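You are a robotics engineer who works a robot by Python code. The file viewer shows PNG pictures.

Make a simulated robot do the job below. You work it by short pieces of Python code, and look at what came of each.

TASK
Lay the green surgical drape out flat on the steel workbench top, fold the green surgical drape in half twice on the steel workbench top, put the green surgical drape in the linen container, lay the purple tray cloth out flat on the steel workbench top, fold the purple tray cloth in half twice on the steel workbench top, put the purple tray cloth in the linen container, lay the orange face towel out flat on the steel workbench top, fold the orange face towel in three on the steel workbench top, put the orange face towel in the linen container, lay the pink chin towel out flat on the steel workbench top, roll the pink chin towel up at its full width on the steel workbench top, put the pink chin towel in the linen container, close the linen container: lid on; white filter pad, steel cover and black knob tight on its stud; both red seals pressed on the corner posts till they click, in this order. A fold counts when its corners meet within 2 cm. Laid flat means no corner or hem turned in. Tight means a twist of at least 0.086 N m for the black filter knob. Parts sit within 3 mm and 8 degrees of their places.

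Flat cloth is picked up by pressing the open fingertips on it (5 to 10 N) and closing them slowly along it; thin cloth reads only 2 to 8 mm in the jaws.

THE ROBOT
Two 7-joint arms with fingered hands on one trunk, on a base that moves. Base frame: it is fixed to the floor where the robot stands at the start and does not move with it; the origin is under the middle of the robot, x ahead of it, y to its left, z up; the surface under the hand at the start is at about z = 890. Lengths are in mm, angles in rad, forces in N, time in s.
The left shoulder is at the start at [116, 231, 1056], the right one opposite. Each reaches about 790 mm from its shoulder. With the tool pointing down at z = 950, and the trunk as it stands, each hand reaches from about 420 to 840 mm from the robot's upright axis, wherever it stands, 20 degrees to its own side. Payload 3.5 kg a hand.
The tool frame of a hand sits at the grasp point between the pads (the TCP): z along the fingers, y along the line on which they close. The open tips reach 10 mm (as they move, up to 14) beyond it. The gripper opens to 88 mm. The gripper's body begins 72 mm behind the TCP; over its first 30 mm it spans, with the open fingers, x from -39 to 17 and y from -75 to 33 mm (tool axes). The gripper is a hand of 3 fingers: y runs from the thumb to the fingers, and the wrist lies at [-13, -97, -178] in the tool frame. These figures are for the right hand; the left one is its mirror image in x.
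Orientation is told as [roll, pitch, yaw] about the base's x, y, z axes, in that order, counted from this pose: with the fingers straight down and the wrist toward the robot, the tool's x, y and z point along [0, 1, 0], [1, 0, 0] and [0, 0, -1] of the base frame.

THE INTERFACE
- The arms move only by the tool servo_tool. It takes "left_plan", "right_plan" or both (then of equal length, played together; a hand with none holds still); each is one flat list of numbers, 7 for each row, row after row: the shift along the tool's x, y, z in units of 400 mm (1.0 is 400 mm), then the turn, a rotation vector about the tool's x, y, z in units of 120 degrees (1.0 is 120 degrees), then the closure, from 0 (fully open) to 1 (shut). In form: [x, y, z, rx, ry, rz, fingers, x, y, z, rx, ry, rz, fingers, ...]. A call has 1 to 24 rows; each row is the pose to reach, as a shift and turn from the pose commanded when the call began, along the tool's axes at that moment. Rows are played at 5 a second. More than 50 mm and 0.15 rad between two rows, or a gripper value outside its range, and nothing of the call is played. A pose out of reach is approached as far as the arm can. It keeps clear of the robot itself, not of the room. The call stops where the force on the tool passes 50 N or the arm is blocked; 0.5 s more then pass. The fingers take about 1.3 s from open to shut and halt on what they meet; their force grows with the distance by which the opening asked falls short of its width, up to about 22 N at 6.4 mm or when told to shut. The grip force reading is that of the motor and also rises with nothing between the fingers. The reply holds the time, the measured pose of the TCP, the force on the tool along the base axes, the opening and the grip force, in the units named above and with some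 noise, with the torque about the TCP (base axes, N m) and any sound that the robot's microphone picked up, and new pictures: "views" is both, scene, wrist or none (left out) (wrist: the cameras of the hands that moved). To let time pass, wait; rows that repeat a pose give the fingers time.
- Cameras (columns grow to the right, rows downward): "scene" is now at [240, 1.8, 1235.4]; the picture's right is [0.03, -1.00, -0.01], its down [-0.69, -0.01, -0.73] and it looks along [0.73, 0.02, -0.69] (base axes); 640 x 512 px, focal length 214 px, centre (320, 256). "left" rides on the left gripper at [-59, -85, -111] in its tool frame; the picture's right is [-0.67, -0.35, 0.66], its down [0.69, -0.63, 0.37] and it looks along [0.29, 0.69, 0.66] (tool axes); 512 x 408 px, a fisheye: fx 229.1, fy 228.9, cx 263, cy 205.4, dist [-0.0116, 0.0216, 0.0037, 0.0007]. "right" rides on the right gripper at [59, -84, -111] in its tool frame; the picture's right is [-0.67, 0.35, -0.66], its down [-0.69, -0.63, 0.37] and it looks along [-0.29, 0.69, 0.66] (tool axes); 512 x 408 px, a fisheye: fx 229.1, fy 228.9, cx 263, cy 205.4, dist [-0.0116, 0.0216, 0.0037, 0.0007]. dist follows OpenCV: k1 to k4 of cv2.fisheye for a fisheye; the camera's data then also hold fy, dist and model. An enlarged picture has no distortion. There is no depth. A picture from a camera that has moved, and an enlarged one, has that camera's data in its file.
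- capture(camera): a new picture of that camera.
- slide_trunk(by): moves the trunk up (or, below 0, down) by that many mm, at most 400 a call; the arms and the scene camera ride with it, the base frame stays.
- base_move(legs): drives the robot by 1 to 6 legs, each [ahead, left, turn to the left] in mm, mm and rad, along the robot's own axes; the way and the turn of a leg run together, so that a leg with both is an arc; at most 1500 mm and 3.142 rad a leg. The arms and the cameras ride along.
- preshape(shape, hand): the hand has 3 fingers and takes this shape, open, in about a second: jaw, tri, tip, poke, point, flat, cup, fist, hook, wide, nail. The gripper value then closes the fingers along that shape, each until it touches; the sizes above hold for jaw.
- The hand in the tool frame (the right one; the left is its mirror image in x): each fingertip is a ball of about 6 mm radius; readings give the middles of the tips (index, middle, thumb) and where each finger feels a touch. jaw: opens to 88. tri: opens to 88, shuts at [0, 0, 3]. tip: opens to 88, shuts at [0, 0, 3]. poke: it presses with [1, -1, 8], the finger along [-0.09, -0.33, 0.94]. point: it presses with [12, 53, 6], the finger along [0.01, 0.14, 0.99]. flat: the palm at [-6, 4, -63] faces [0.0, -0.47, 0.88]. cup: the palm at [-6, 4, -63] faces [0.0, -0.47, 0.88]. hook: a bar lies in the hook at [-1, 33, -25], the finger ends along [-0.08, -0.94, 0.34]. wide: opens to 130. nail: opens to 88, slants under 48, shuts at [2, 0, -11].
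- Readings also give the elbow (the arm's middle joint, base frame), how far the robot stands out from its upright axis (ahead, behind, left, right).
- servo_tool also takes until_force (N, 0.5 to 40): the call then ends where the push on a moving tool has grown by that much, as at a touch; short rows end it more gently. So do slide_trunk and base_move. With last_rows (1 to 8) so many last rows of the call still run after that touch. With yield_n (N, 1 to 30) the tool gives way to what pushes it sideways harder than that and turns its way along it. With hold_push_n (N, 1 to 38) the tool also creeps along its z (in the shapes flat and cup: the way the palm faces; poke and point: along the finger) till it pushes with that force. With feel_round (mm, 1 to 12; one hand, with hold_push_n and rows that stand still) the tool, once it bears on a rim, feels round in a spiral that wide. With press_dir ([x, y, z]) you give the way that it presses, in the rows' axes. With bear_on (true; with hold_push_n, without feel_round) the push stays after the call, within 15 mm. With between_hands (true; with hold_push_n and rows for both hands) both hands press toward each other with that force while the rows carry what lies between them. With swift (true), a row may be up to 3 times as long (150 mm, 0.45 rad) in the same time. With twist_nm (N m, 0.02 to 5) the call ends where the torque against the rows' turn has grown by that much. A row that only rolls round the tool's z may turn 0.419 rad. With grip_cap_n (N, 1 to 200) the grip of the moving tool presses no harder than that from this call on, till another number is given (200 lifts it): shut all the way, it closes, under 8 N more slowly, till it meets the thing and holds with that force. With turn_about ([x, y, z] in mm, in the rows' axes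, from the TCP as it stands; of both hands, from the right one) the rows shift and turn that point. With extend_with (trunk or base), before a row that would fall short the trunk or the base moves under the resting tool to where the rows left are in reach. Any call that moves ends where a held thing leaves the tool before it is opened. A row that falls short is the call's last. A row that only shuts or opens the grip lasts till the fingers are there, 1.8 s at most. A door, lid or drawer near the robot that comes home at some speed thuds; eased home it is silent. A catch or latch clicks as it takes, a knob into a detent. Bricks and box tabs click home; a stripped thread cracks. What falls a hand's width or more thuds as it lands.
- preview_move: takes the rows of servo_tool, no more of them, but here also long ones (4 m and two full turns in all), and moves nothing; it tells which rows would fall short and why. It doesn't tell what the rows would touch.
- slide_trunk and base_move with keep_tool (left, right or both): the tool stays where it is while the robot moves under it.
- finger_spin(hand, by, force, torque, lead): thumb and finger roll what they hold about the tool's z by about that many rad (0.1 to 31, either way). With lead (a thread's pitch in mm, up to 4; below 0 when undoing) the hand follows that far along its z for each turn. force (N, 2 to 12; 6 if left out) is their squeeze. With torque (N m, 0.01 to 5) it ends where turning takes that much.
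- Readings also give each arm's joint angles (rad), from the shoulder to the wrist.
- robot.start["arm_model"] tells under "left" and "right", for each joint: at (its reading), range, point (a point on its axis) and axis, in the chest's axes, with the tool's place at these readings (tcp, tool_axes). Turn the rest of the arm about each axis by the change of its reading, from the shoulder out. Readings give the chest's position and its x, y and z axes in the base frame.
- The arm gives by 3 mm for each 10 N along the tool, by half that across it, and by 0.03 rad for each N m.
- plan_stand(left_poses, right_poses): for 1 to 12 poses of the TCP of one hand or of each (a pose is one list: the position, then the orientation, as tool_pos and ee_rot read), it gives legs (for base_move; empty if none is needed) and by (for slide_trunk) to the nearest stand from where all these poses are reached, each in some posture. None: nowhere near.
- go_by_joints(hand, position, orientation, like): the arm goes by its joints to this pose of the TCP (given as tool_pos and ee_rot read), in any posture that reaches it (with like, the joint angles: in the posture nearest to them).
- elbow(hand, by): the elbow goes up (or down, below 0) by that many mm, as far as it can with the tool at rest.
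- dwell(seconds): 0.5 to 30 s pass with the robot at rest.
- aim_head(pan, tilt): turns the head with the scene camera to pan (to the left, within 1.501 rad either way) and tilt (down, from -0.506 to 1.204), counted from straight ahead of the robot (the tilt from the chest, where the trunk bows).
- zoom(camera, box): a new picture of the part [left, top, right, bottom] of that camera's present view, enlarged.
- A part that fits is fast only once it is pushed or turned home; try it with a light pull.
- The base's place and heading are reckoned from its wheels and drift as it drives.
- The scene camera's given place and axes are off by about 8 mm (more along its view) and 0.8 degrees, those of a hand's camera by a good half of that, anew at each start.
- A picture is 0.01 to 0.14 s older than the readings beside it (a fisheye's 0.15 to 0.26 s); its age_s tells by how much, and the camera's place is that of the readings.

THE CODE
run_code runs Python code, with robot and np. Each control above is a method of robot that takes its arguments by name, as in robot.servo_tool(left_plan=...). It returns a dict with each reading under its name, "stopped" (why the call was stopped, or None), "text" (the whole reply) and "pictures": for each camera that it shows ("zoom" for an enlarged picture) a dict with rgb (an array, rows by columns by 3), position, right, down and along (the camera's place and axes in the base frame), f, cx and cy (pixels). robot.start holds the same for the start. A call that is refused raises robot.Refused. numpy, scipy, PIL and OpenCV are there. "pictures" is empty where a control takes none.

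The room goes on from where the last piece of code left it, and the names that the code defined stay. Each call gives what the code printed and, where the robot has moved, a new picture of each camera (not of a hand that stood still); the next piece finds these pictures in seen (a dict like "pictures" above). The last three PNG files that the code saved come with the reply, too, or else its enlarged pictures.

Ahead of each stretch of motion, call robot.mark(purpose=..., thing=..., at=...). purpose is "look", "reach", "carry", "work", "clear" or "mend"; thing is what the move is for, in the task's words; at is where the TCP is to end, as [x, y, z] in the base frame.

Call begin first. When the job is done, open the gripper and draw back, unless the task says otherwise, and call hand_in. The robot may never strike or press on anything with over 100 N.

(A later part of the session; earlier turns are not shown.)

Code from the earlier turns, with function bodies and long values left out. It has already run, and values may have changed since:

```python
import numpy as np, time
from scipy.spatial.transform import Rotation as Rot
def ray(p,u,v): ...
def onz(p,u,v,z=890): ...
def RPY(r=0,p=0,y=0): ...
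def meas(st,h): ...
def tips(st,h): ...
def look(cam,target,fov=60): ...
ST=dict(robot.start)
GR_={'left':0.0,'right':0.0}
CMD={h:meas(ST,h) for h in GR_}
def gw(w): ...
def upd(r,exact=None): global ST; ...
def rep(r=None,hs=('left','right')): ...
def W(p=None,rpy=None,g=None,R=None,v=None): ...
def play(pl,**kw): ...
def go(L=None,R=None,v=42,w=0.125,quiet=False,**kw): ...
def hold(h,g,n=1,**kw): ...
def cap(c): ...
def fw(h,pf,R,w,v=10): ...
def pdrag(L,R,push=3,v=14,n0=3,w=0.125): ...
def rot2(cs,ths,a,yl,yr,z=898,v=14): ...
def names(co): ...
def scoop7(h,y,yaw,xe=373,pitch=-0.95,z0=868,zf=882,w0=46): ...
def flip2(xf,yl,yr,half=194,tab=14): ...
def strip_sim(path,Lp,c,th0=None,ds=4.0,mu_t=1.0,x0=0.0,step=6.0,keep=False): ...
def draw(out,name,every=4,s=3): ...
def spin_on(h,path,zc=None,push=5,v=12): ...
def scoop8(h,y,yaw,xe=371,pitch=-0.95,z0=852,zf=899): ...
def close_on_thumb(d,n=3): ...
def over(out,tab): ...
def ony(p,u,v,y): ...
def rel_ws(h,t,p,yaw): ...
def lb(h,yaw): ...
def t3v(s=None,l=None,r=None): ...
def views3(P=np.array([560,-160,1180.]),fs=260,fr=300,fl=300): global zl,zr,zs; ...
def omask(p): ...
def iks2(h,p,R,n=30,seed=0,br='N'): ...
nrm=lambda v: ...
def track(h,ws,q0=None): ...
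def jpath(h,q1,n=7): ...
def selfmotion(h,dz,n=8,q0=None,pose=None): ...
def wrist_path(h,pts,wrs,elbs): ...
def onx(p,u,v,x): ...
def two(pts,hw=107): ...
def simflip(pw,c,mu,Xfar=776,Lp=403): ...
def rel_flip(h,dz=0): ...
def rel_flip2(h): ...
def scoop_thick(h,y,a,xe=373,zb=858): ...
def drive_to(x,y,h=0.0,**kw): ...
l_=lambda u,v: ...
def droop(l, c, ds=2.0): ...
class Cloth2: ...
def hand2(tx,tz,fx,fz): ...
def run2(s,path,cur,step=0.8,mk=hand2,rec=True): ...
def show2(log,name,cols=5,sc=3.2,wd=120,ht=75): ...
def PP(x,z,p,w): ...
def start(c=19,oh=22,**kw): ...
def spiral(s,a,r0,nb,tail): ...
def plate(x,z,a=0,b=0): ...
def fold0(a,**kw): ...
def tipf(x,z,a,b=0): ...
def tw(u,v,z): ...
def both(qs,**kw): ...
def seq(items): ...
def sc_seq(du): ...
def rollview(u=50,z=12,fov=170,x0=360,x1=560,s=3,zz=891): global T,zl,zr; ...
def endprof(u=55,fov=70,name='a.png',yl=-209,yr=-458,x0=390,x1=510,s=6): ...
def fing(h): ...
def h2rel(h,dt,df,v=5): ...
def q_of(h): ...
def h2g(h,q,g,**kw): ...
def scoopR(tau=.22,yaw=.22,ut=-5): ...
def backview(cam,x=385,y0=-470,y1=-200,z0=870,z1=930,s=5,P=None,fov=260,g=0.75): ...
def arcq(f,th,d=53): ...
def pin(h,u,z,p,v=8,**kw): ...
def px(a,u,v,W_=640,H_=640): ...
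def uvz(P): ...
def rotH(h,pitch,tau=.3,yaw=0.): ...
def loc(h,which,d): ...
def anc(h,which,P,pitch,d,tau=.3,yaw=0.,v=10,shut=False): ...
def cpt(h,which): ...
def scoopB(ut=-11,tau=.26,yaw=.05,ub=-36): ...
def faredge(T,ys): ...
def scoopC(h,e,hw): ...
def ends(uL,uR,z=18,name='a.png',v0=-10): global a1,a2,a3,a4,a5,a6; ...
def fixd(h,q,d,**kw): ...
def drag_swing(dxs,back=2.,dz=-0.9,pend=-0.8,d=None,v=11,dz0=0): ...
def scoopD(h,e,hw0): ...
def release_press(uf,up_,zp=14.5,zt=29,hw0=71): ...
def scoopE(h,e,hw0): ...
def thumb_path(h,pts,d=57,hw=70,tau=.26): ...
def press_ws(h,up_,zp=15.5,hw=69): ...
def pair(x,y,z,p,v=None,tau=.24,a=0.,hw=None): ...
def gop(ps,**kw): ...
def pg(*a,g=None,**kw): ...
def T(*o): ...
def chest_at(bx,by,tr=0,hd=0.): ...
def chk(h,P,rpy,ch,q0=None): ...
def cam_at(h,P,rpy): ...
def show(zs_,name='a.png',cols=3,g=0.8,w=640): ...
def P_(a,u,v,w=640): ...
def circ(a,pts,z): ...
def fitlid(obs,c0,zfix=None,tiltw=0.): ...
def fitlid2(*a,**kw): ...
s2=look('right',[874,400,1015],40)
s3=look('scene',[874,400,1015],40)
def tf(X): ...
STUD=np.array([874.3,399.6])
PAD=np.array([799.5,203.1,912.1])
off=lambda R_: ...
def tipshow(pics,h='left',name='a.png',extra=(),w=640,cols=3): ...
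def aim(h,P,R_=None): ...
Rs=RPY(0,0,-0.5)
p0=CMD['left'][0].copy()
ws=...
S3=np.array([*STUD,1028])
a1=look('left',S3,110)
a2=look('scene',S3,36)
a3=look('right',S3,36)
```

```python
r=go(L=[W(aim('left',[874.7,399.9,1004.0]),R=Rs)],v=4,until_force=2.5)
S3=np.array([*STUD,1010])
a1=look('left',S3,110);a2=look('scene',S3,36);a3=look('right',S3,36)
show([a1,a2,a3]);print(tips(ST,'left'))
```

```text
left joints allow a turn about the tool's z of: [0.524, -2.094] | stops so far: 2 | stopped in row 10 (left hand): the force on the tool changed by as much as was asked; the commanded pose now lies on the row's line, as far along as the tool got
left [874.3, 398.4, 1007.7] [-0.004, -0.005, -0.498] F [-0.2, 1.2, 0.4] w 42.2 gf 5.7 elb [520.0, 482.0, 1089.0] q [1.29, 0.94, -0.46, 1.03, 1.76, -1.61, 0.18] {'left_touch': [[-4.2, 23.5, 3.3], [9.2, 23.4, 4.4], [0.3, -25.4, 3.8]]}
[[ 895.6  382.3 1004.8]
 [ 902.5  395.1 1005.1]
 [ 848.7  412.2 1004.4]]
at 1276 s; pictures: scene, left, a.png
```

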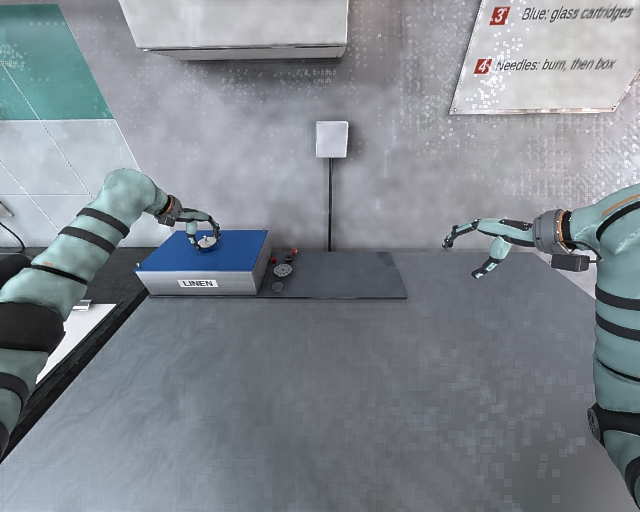

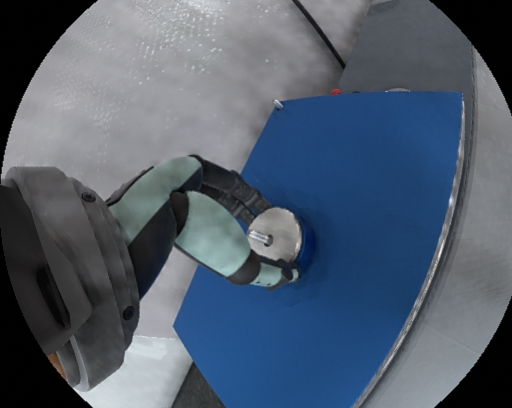

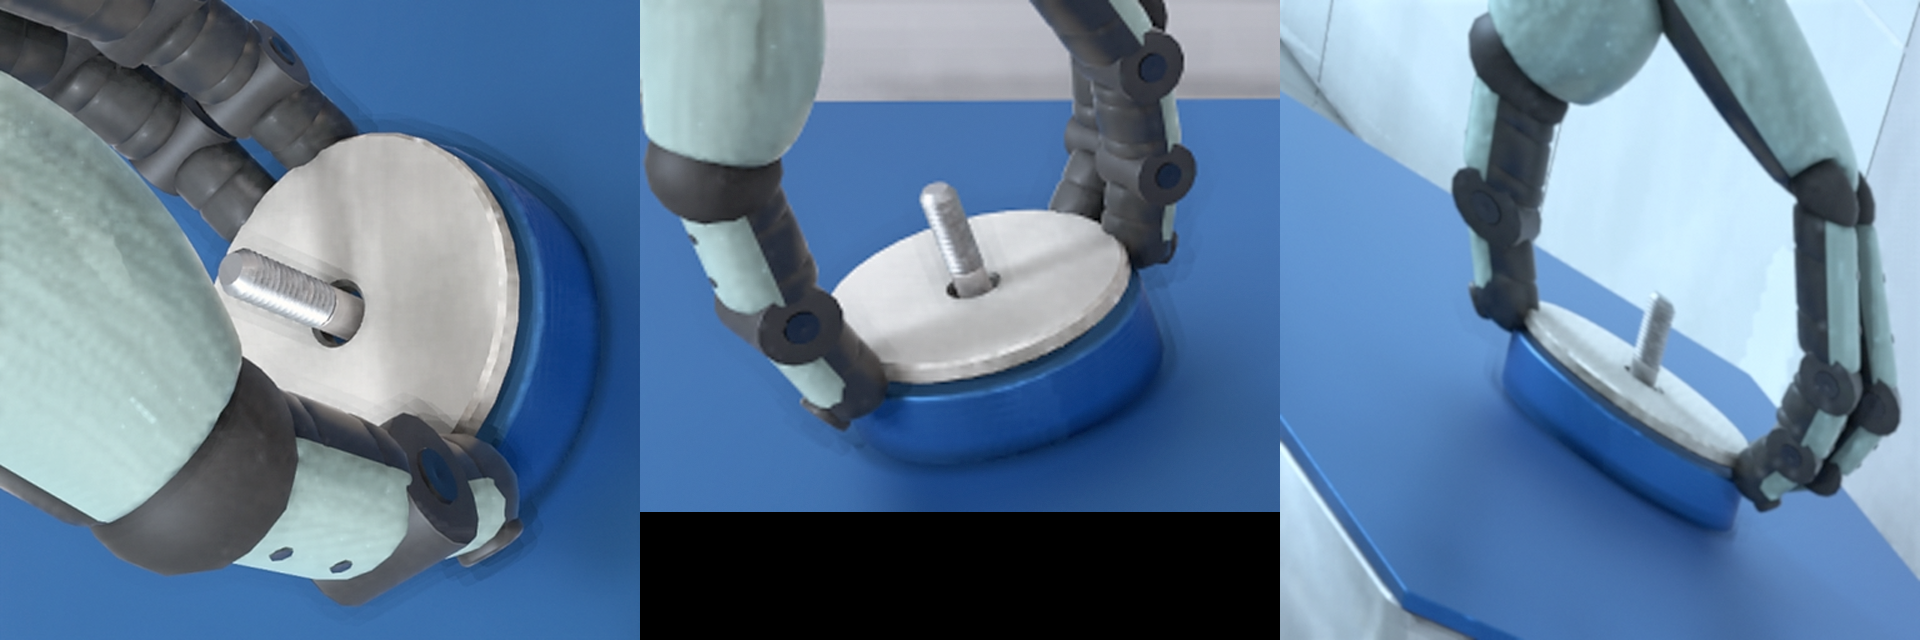

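```python
COV=np.array([863.8,193.7,913.8]);Rc=RPY(0,0,-0.7)
p0=CMD['left'][0].copy()
robot.mark(purpose='clear',thing='white filter pad',at=(p0+[0,0,30]).round().tolist())
r=hold('left',gw(66),3)
b1=look('left',S3,110);b2=look('scene',S3,36);b3=look('right',S3,36)
pc=COV-off(Rc)*1.5
robot.mark(purpose='reach',thing='steel cover',at=[863,192,914])
ws=[W(p0+[0,0,28],v=22),W([870,340,1046],rpy=(0,0,-0.55)),W([pc[0],pc[1]+6,1025],R=Rc),W([pc[0],pc[1],990],R=Rc),W([pc[0],pc[1],936],R=Rc,v=25)]
r=go(L=ws,v=36)
a1=look('left',COV,130);a2=look('scene',COV+[5,0,12],55);a3=look('right',COV+[5,0,12],55)
show([b1,b2,b3,a1,a2,a3]);print(tips(ST,'left'))
```

```text
left joints allow a turn about the tool's z of: [0.524, -2.094] | stops so far: 2
left [875.1, 398.9, 1006.2] [-0.003, -0.006, -0.499] F [0.6, -1.1, -0.7] w 68.2 gf 0.0 elb [523.0, 479.0, 1089.0] q [1.29, 0.94, -0.46, 1.03, 1.76, -1.6, 0.18] 
left joints allow a turn about the tool's z of: [0.698, -2.094] | stops so far: 2
left [862.2, 191.4, 934.8] [-0.001, 0.0, -0.703] F [0.7, 1.2, 0.7] w 68.6 gf 0.1 elb [553.0, 404.0, 1042.0] q [1.28, 0.64, -0.62, 1.2, 1.55, -1.46, 0.33] 
[[888.5 162.  930.9]
 [898.5 173.5 931.2]
 [831.3 216.9 931.4]]
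at 1280 s; pictures: scene, left, a.png
```

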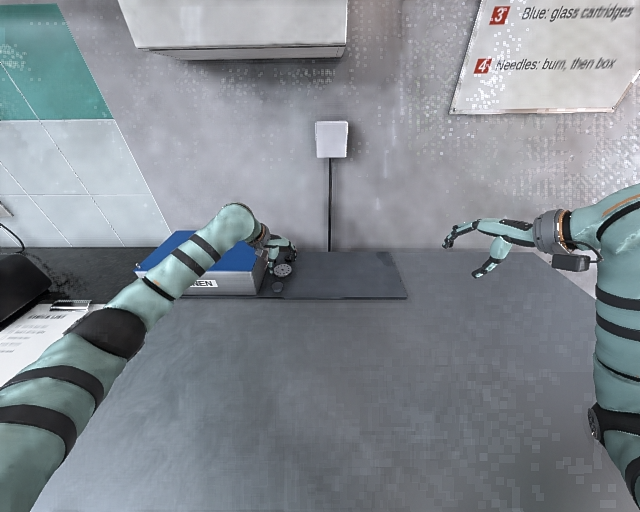

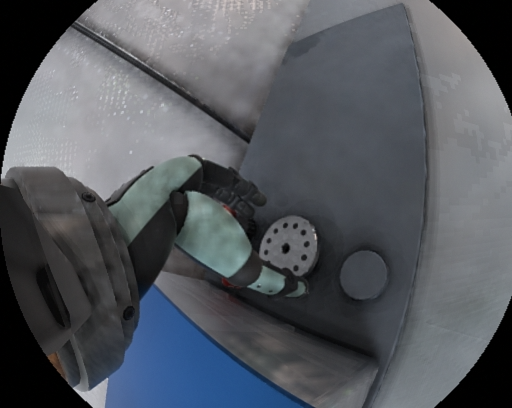

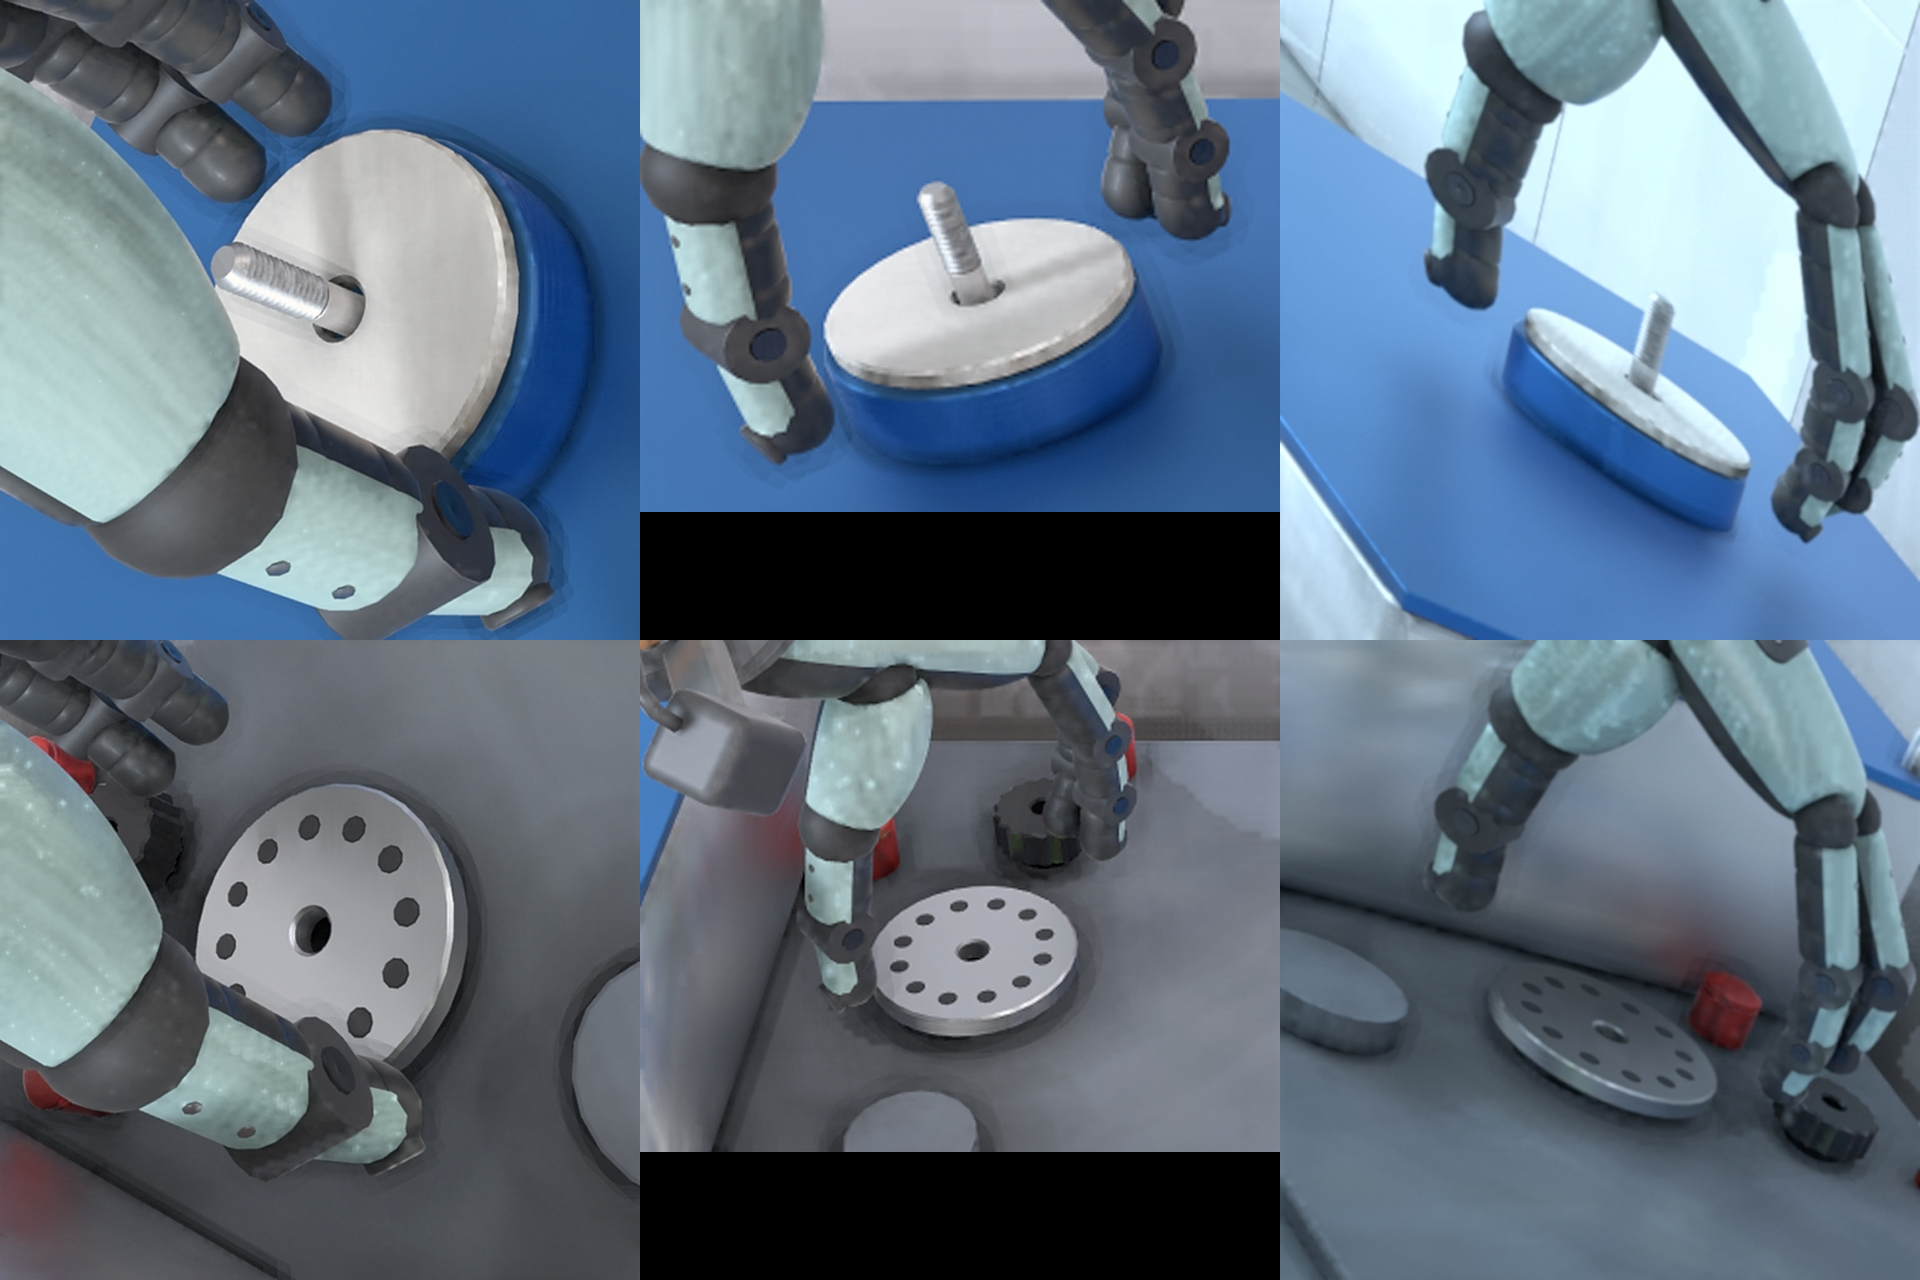

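```python
print(T(P_(a1,311,290),P_(a2,333,310),P_(a3,330,392)),T(P_(a1,311,290),P_(a2,333,310)),onz(*P_(a1,311,290),913.8))
print('pad on boss',T(P_(b1,338,308),P_(b2,338,293),P_(b3,362,386)),'stud top',T(P_(b1,224,262),P_(b2,295,190),P_(b3,378,296)))
X,_=T(P_(a1,311,290),P_(a2,333,310),P_(a3,330,392))
tgt=np.array([X[0],X[1],914.0])-off(Rc)*1.5
if np.linalg.norm(X[:2]-COV[:2])<2.5:
    r=go(L=[W(aim('left',tgt),R=Rc)],v=8,until_force=3)
    a1=look('left',COV,130);a2=look('scene',COV+[5,0,5],50);a3=look('right',COV+[5,0,5],50)
    tipshow([a1,a2,a3]);print(tips(ST,'left'))
```

```text
(array([862.5, 193.2, 915. ]), [0.4, 0.6, 0.6]) (array([861.2, 193.2, 915.8]), [0.3, 0.3]) [863.1 192.8 913.8]
pad on boss (array([ 875.5,  399.2, 1005.3]), [0.2, 0.6, 0.5]) stud top (array([ 874.3,  399.1, 1027.1]), [0.3, 0.3, 0.0])
left joints allow a turn about the tool's z of: [0.698, -2.094] | stops so far: 2
left [860.5, 192.9, 912.5] [-0.001, 0.002, -0.703] F [-0.5, -0.1, 0.2] w 68.6 gf 0.0 elb [549.0, 404.0, 1030.0] q [1.25, 0.63, -0.63, 1.2, 1.52, -1.42, 0.3] 
[[886.8 163.5 908.5]
 [896.8 175.  908.8]
 [829.6 218.4 909.2]]
at 1281 s; pictures: scene, left, a.png
```

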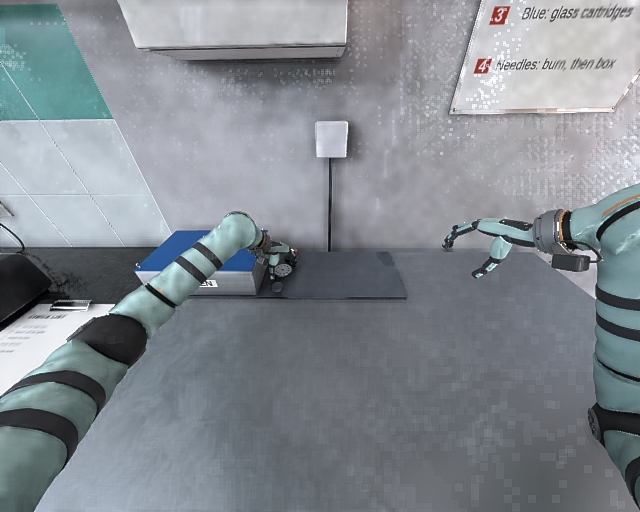

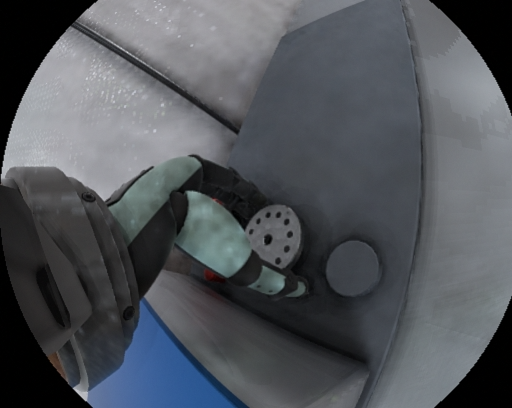

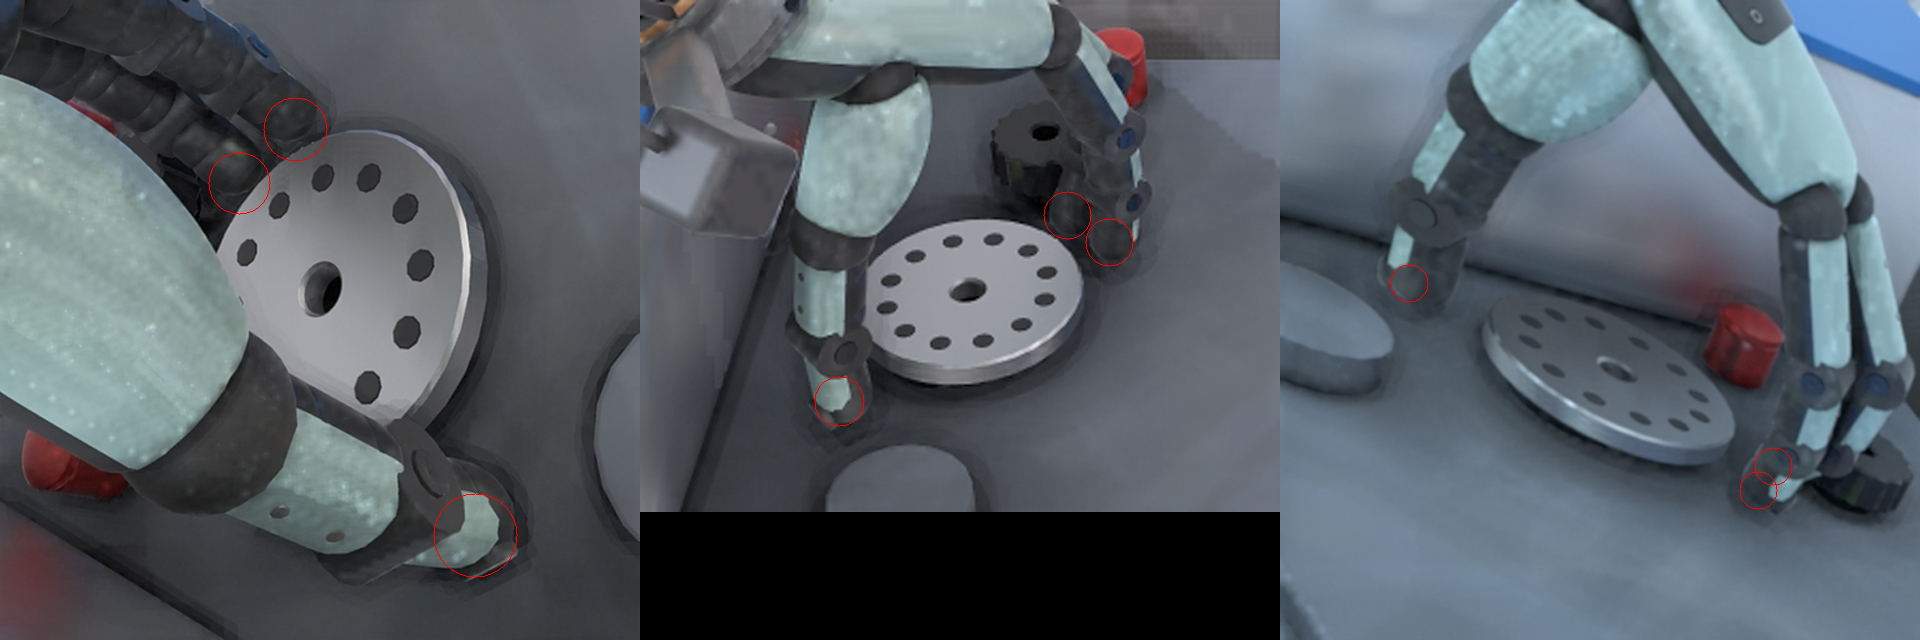

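```python
c0=CMD['left'][0]+[1.2,-0.3,2.2]
r=play({'left':[(c0,Rc,gw(62)),(c0,Rc,gw(62)),(c0,Rc,1.0)]},grip_cap_n=7.5);rep(r,['left'])
a1=look('left',COV,130);a2=look('scene',COV+[5,0,5],50);a3=look('right',COV+[5,0,5],50)
tipshow([a1,a2,a3]);print(tips(ST,'left'))
```

```text
left joints allow a turn about the tool's z of: [0.698, -2.094] | stops so far: 2
left [861.6, 191.8, 915.0] [-0.001, 0.0, -0.703] F [0.5, 1.6, 0.3] w 52.6 gf 7.4 elb [549.0, 401.0, 1032.0] q [1.25, 0.62, -0.63, 1.2, 1.52, -1.43, 0.3] {'left_touch': [[-5.0, 22.6, 2.6], None, [0.3, -30.3, 3.3]]}
[[879.  171.3 912. ]
 [889.  180.6 911.5]
 [833.9 214.9 911.6]]
at 1283 s; pictures: scene, left, a.png
```

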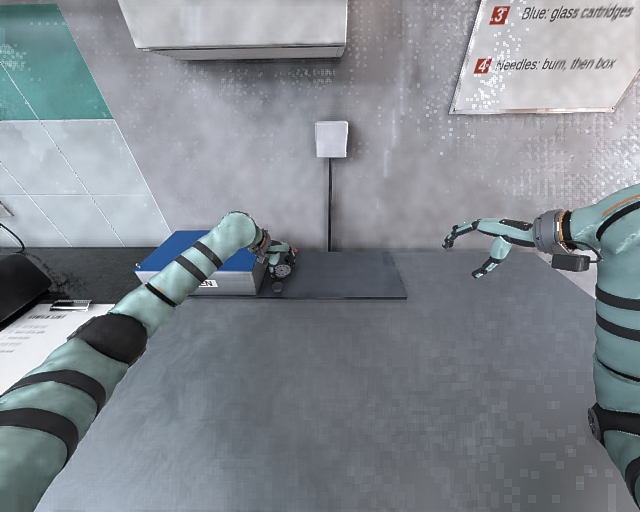

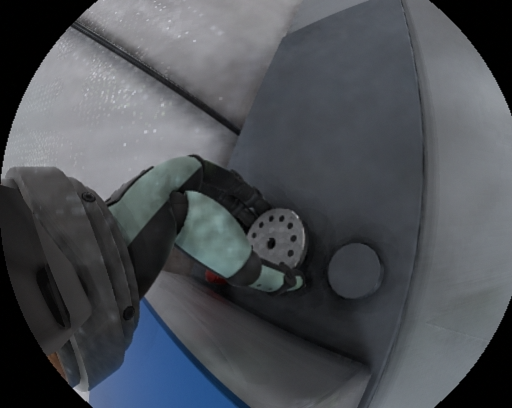

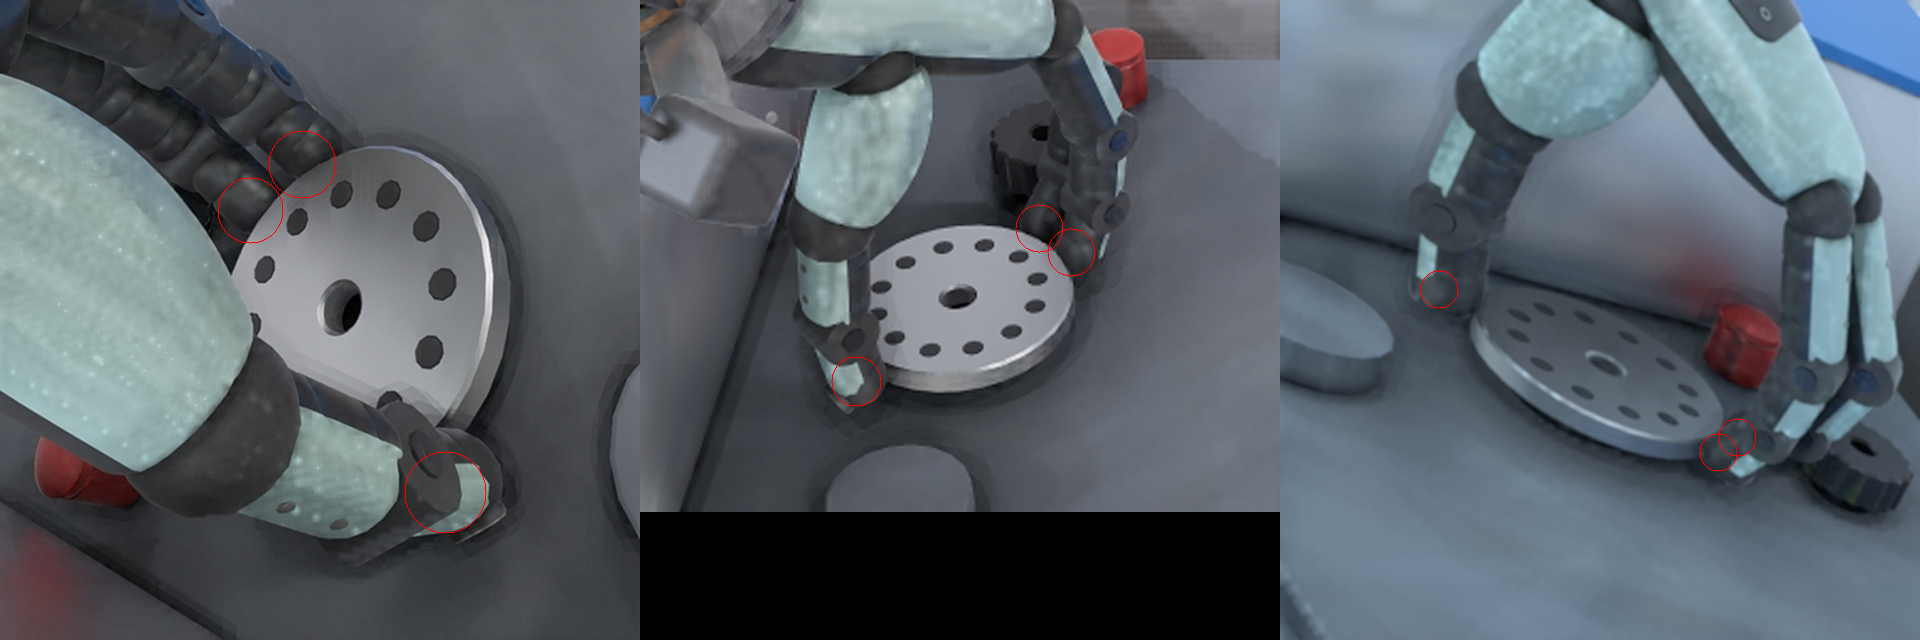

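```python
r=hold('left',1.0,2,grip_cap_n=14);print(tips(ST,'left'))
```

```text
left joints allow a turn about the tool's z of: [0.698, -2.094] | stops so far: 2
left [861.6, 191.8, 914.9] [-0.001, 0.0, -0.703] F [0.1, -1.0, -0.9] w 46.7 gf 13.5 elb [549.0, 401.0, 1032.0] q [1.25, 0.62, -0.63, 1.2, 1.52, -1.42, 0.3] {'left_touch': [[-5.0, 22.4, 2.9], [7.8, 22.6, 2.9], [-1.1, -29.7, 3.2]]}
[[878.5 171.3 912.5]
 [886.8 181.7 912. ]
 [836.6 213.1 911.4]]
at 1284 s; pictures: scene, left
```

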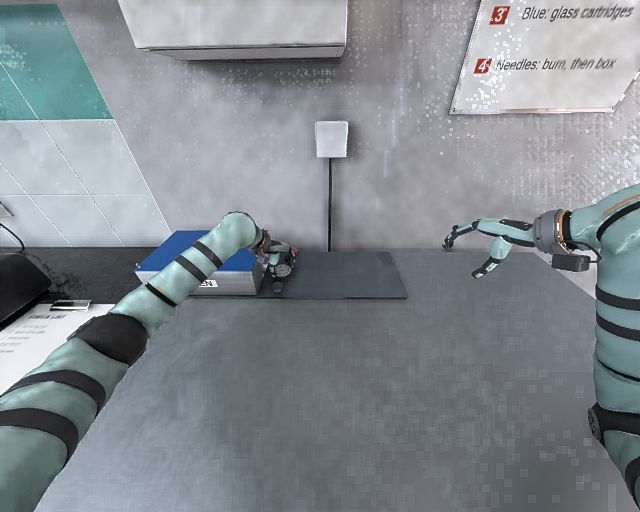

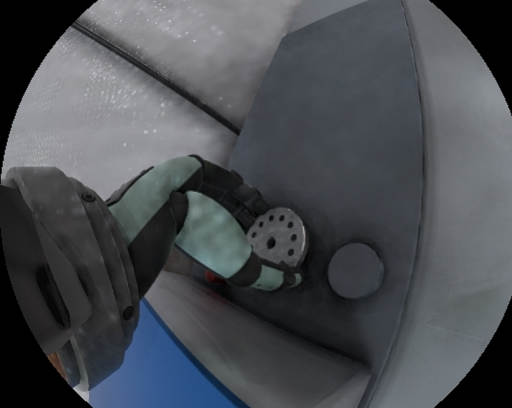

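```python
robot.mark(purpose='carry',thing='steel cover',at=[877,397,1011])
p0=CMD['left'][0].copy()
tg=STUD-(Rs@np.array([0.5,-3.3,0]))[:2]
ws=[W(p0+[0,0,15],v=12),W(p0+[0,-1,97],v=28),W([868,270,1044],rpy=(0,0,-0.62),v=30),W([tg[0]-1,tg[1]-2,1042],R=Rs,v=28)]
r=go(L=ws,v=30)
S3=np.array([*STUD,1028])
a1=look('left',S3,110);a2=look('scene',S3,36);a3=look('right',S3,36)
show([a1,a2,a3]);print(tips(ST,'left'))
```

```text
left joints allow a turn about the tool's z of: [0.349, -1.92] | stops so far: 2
left [876.8, 395.4, 1040.2] [0.002, 0.003, -0.507] F [-0.7, 0.0, -0.7] w 46.4 gf 13.9 elb [530.0, 474.0, 1108.0] q [1.38, 0.94, -0.47, 0.99, 1.79, -1.68, 0.2] {'left_touch': [[-5.2, 22.9, 3.1], [7.7, 22.2, 3.4], [0.3, -29.4, 2.9]]}
[[ 897.4  378.6 1037.7]
 [ 903.5  390.4 1037.2]
 [ 849.4  411.1 1038.3]]
at 1287 s; pictures: scene, left, a.png
```

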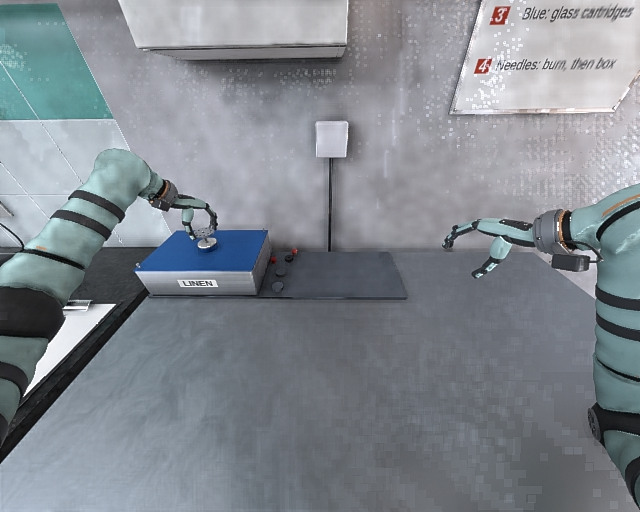

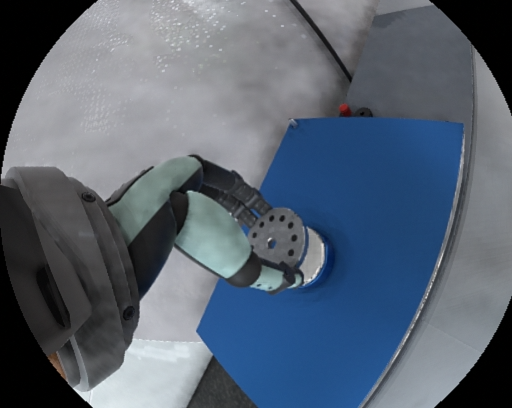

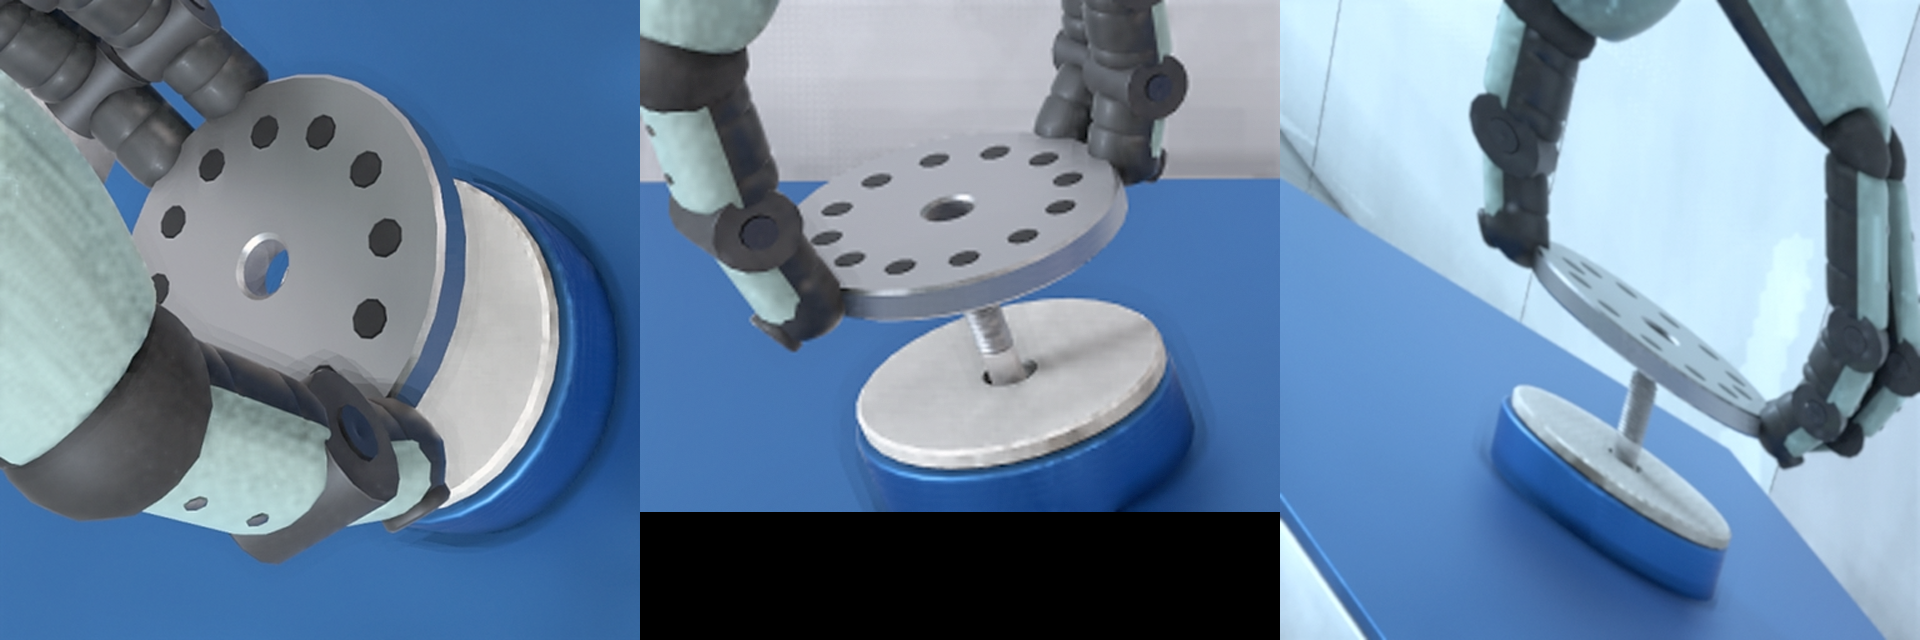

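```python
from scipy.optimize import least_squares
def fitring(obs,cen,c0):
    def model(x):
        Rm=Rot.from_rotvec([x[3],x[4],0]).as_matrix();a=x[5]+np.arange(12)*np.pi/6
        return x[:3]+(np.c_[x[6]*np.cos(a),x[6]*np.sin(a),0*a])@Rm.T
    def res(x):
        M=model(x);o=[]
        for ob in obs:
            oo,d=ray(*ob);V=M-oo;E=V-np.outer(V@d,d);o+=list(E[np.linalg.norm(E,axis=1).argmin()])
        for ob in cen:
            oo,d=ray(*ob);V=x[:3]-oo;o+=list(V-(V@d)*d)
        return o
    b=min((least_squares(res,[*c0,0,0,ph,20]) for ph in np.linspace(0,0.5,6)),key=lambda s:s.cost)
    return b.x,np.sqrt(2*b.cost/len(obs))
o1=[P_(a1,*p) for p in[(264,131),(320,131),(366,168),(385,237),(370,318),(211,164),(173,221)]]
o2=[P_(a2,*p) for p in[(294,160),(354,152),(404,159),(429,178),(421,206),(382,235),(324,258),(260,267),(210,259),(188,238),(197,209),(236,180)]]
cen=[P_(a1,262,266),P_(a2,307,208),P_(a3,383,331)]
x,e=fitring(o1+o2,cen,[874,399,1040]);print(x[:3],np.round(x[3:],3).tolist(),e,T(*cen))
x2,e=fitring(o2,cen,[874,399,1040]);print(x2[:3],np.round(x2[3:],3).tolist(),e)
x1,e=fitring(o1,cen,[874,399,1040]);print(x1[:3],np.round(x1[3:],3).tolist(),e)
print('pad hole',T(P_(a2,369,372),P_(a3,345,459)))
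tipshow([a1,a2,a3],extra=[[874.3,399.1,z] for z in (1027.3,1033,1039)])
```

```text
[ 874.3  398.  1039.3] [0.005, 0.001, 0.549, 19.104] 0.4769607106710146 (array([ 875.2,  398.3, 1039.2]), [0.7, 0.8, 1.2])
[ 875.1  398.6 1038.9] [0.005, 0.0, 0.027, 19.045] 0.5349841490567872
[ 874.8  398.  1039.2] [0.037, 0.011, 0.024, 19.364] 0.671518413307501
pad hole (array([ 875.9,  399.8, 1005.5]), [0.7, 0.7])
at 1287 s; pictures: a.png
```

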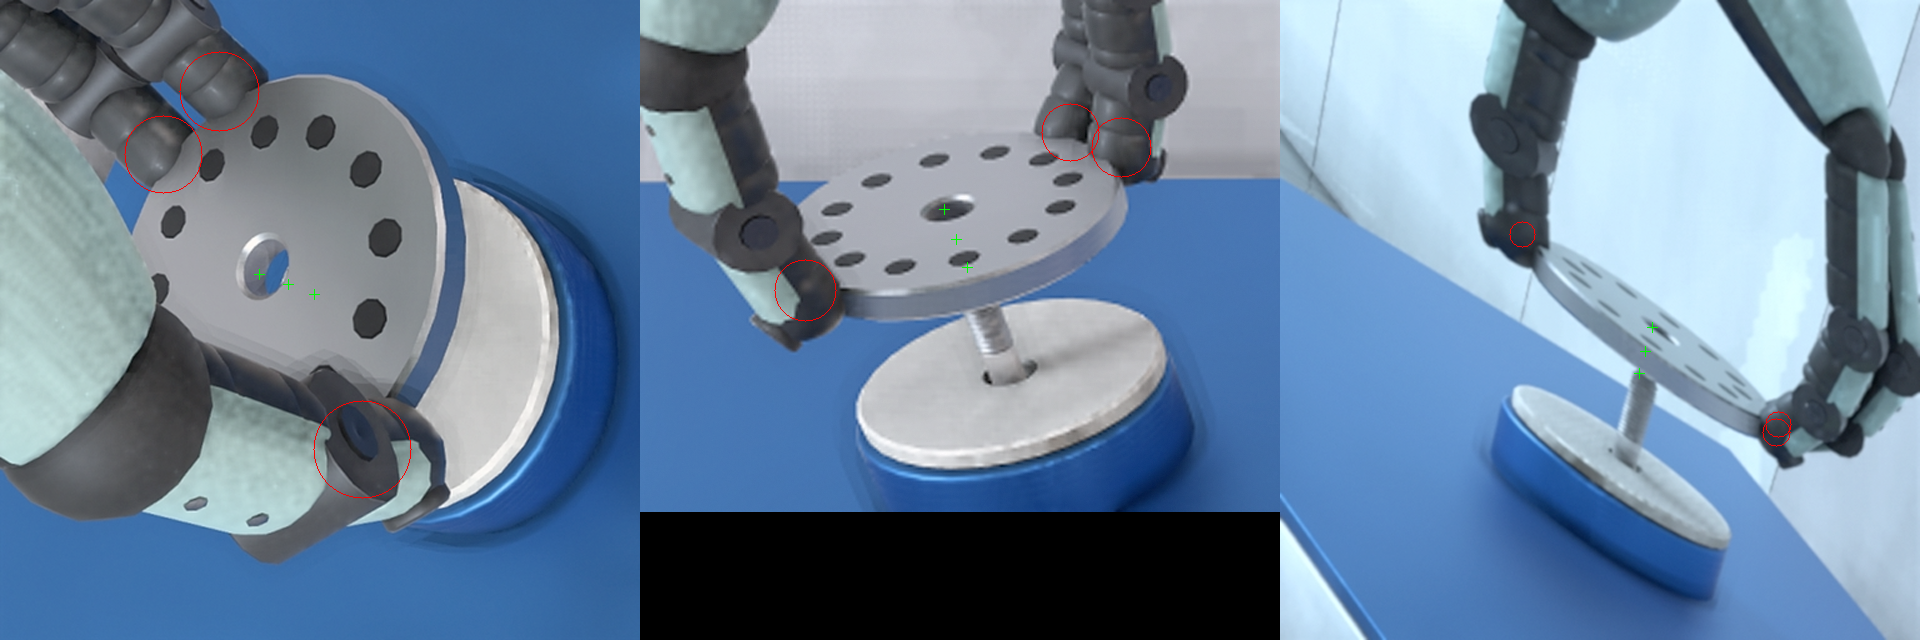

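```python
c0=CMD['left'][0].copy()
r=go(L=[W(c0+[-0.7,1.6,-4],R=Rs),W(c0+[-0.7,1.8,-30.5],R=Rs)],v=4,until_force=3)
S3=np.array([*STUD,1012])
a1=look('left',S3,110);a2=look('scene',S3,36);a3=look('right',S3,36)
show([a1,a2,a3]);print(tips(ST,'left'))
```

```text
left joints allow a turn about the tool's z of: [0.524, -2.094] | stops so far: 2 | stopped in row 9 (left hand): the force on the tool changed by as much as was asked; the commanded pose now lies on the row's line, as far along as the tool got
left [874.1, 396.7, 1011.8] [0.003, 0.003, -0.507] F [-0.3, -0.4, -0.1] w 42.5 gf 14.1 elb [524.0, 477.0, 1090.0] q [1.31, 0.94, -0.46, 1.03, 1.76, -1.62, 0.18] {'left_touch': [[-5.7, 22.9, 3.9], [8.8, 23.0, 3.8], [0.3, -30.1, 3.0]]}
[[ 893.6  380.2 1008.6]
 [ 901.   393.8 1008.7]
 [ 846.8  412.4 1009. ]]
at 1289 s; pictures: scene, left, a.png
```

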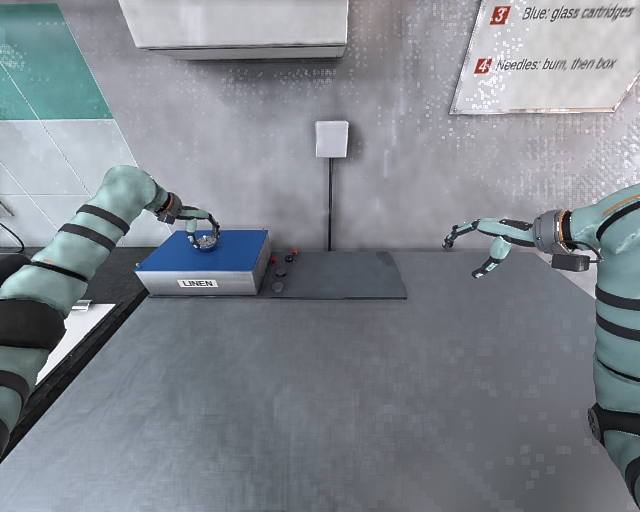

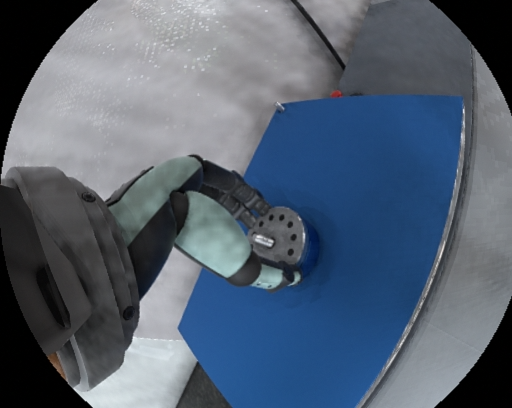

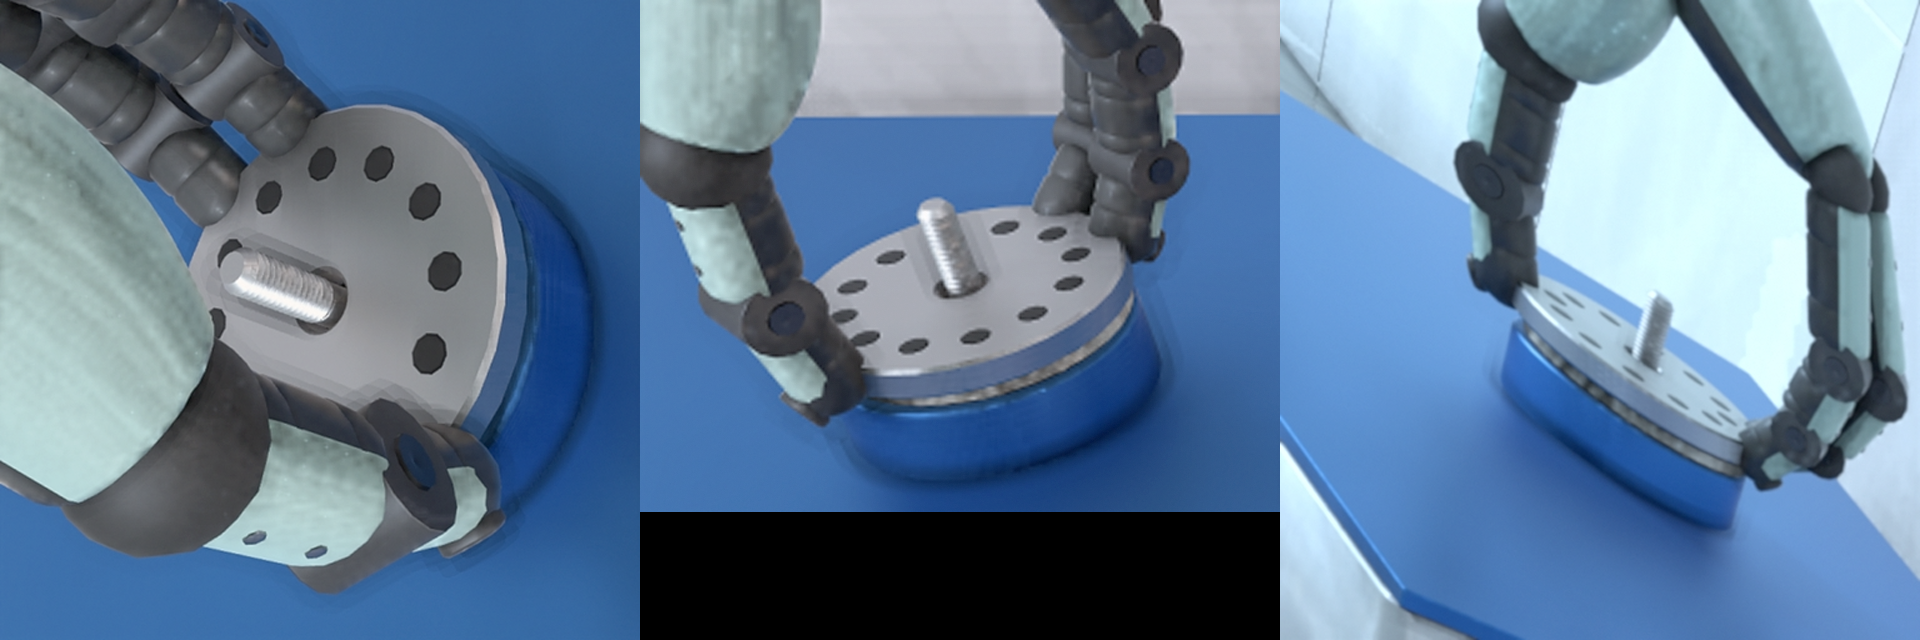

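```python
p0=CMD['left'][0].copy()
robot.mark(purpose='clear',thing='steel cover',at=(p0+[0,0,30]).round().tolist())
r=hold('left',gw(72),3,grip_cap_n=200)
KN=np.array([925.4,183.8,913.8]);Rk=RPY(0,0,-0.85)
robot.mark(purpose='reach',thing='black knob',at=[925,184,912])
r=go(L=[W(p0+[0,0,26],v=22),W([880,345,1047],rpy=(0,0,-0.58),g=0.1),W([910,215,1035],rpy=(0,0,-0.8),g=0.0)],v=36)
r=upd(robot.preshape(shape='tip',hand='left'));GR_['left']=0;rep(r,['left']);print(ST['left_fingertips'])
b2=look('scene',S3,36);b3=look('right',S3,36);pc_=meas(ST,'left')[0]
c1=cap('left');c2=look('scene',pc_+[0,0,30],70);c3=look('right',pc_+[0,0,30],80);c4=look('left',KN,110)
show([b2,b3,c4,c1,c2,c3])
```

```text
left joints allow a turn about the tool's z of: [0.524, -2.094] | stops so far: 2
left [874.0, 396.7, 1012.1] [0.003, 0.003, -0.507] F [0.4, 0.2, 0.7] w 74.0 gf 0.1 elb [523.0, 476.0, 1094.0] q [1.31, 0.94, -0.46, 1.03, 1.76, -1.62, 0.18] 
left joints allow a turn about the tool's z of: [0.0, -1.571] | stops so far: 2
left [912.6, 216.7, 1036.7] [-0.001, 0.001, -0.791] F [-0.4, -0.6, -0.6] w 81.9 gf 0.0 elb [578.0, 344.0, 1137.0] q [1.63, 0.54, -0.53, 0.62, 1.72, -1.62, -0.02] 
stops so far: 2
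left [912.6, 216.8, 1036.8] [-0.001, 0.001, -0.791] F [0.6, 0.4, 0.7] w 78.6 gf 0.1 elb [578.0, 344.0, 1137.0] q [1.63, 0.54, -0.53, 0.62, 1.72, -1.62, -0.02] 
[[-0.1, 48.5, 1.4], [6.4, -2.5, -37.7], [-0.7, -50.5, 0.2]]
at 1296 s; pictures: scene, left, a.png
```

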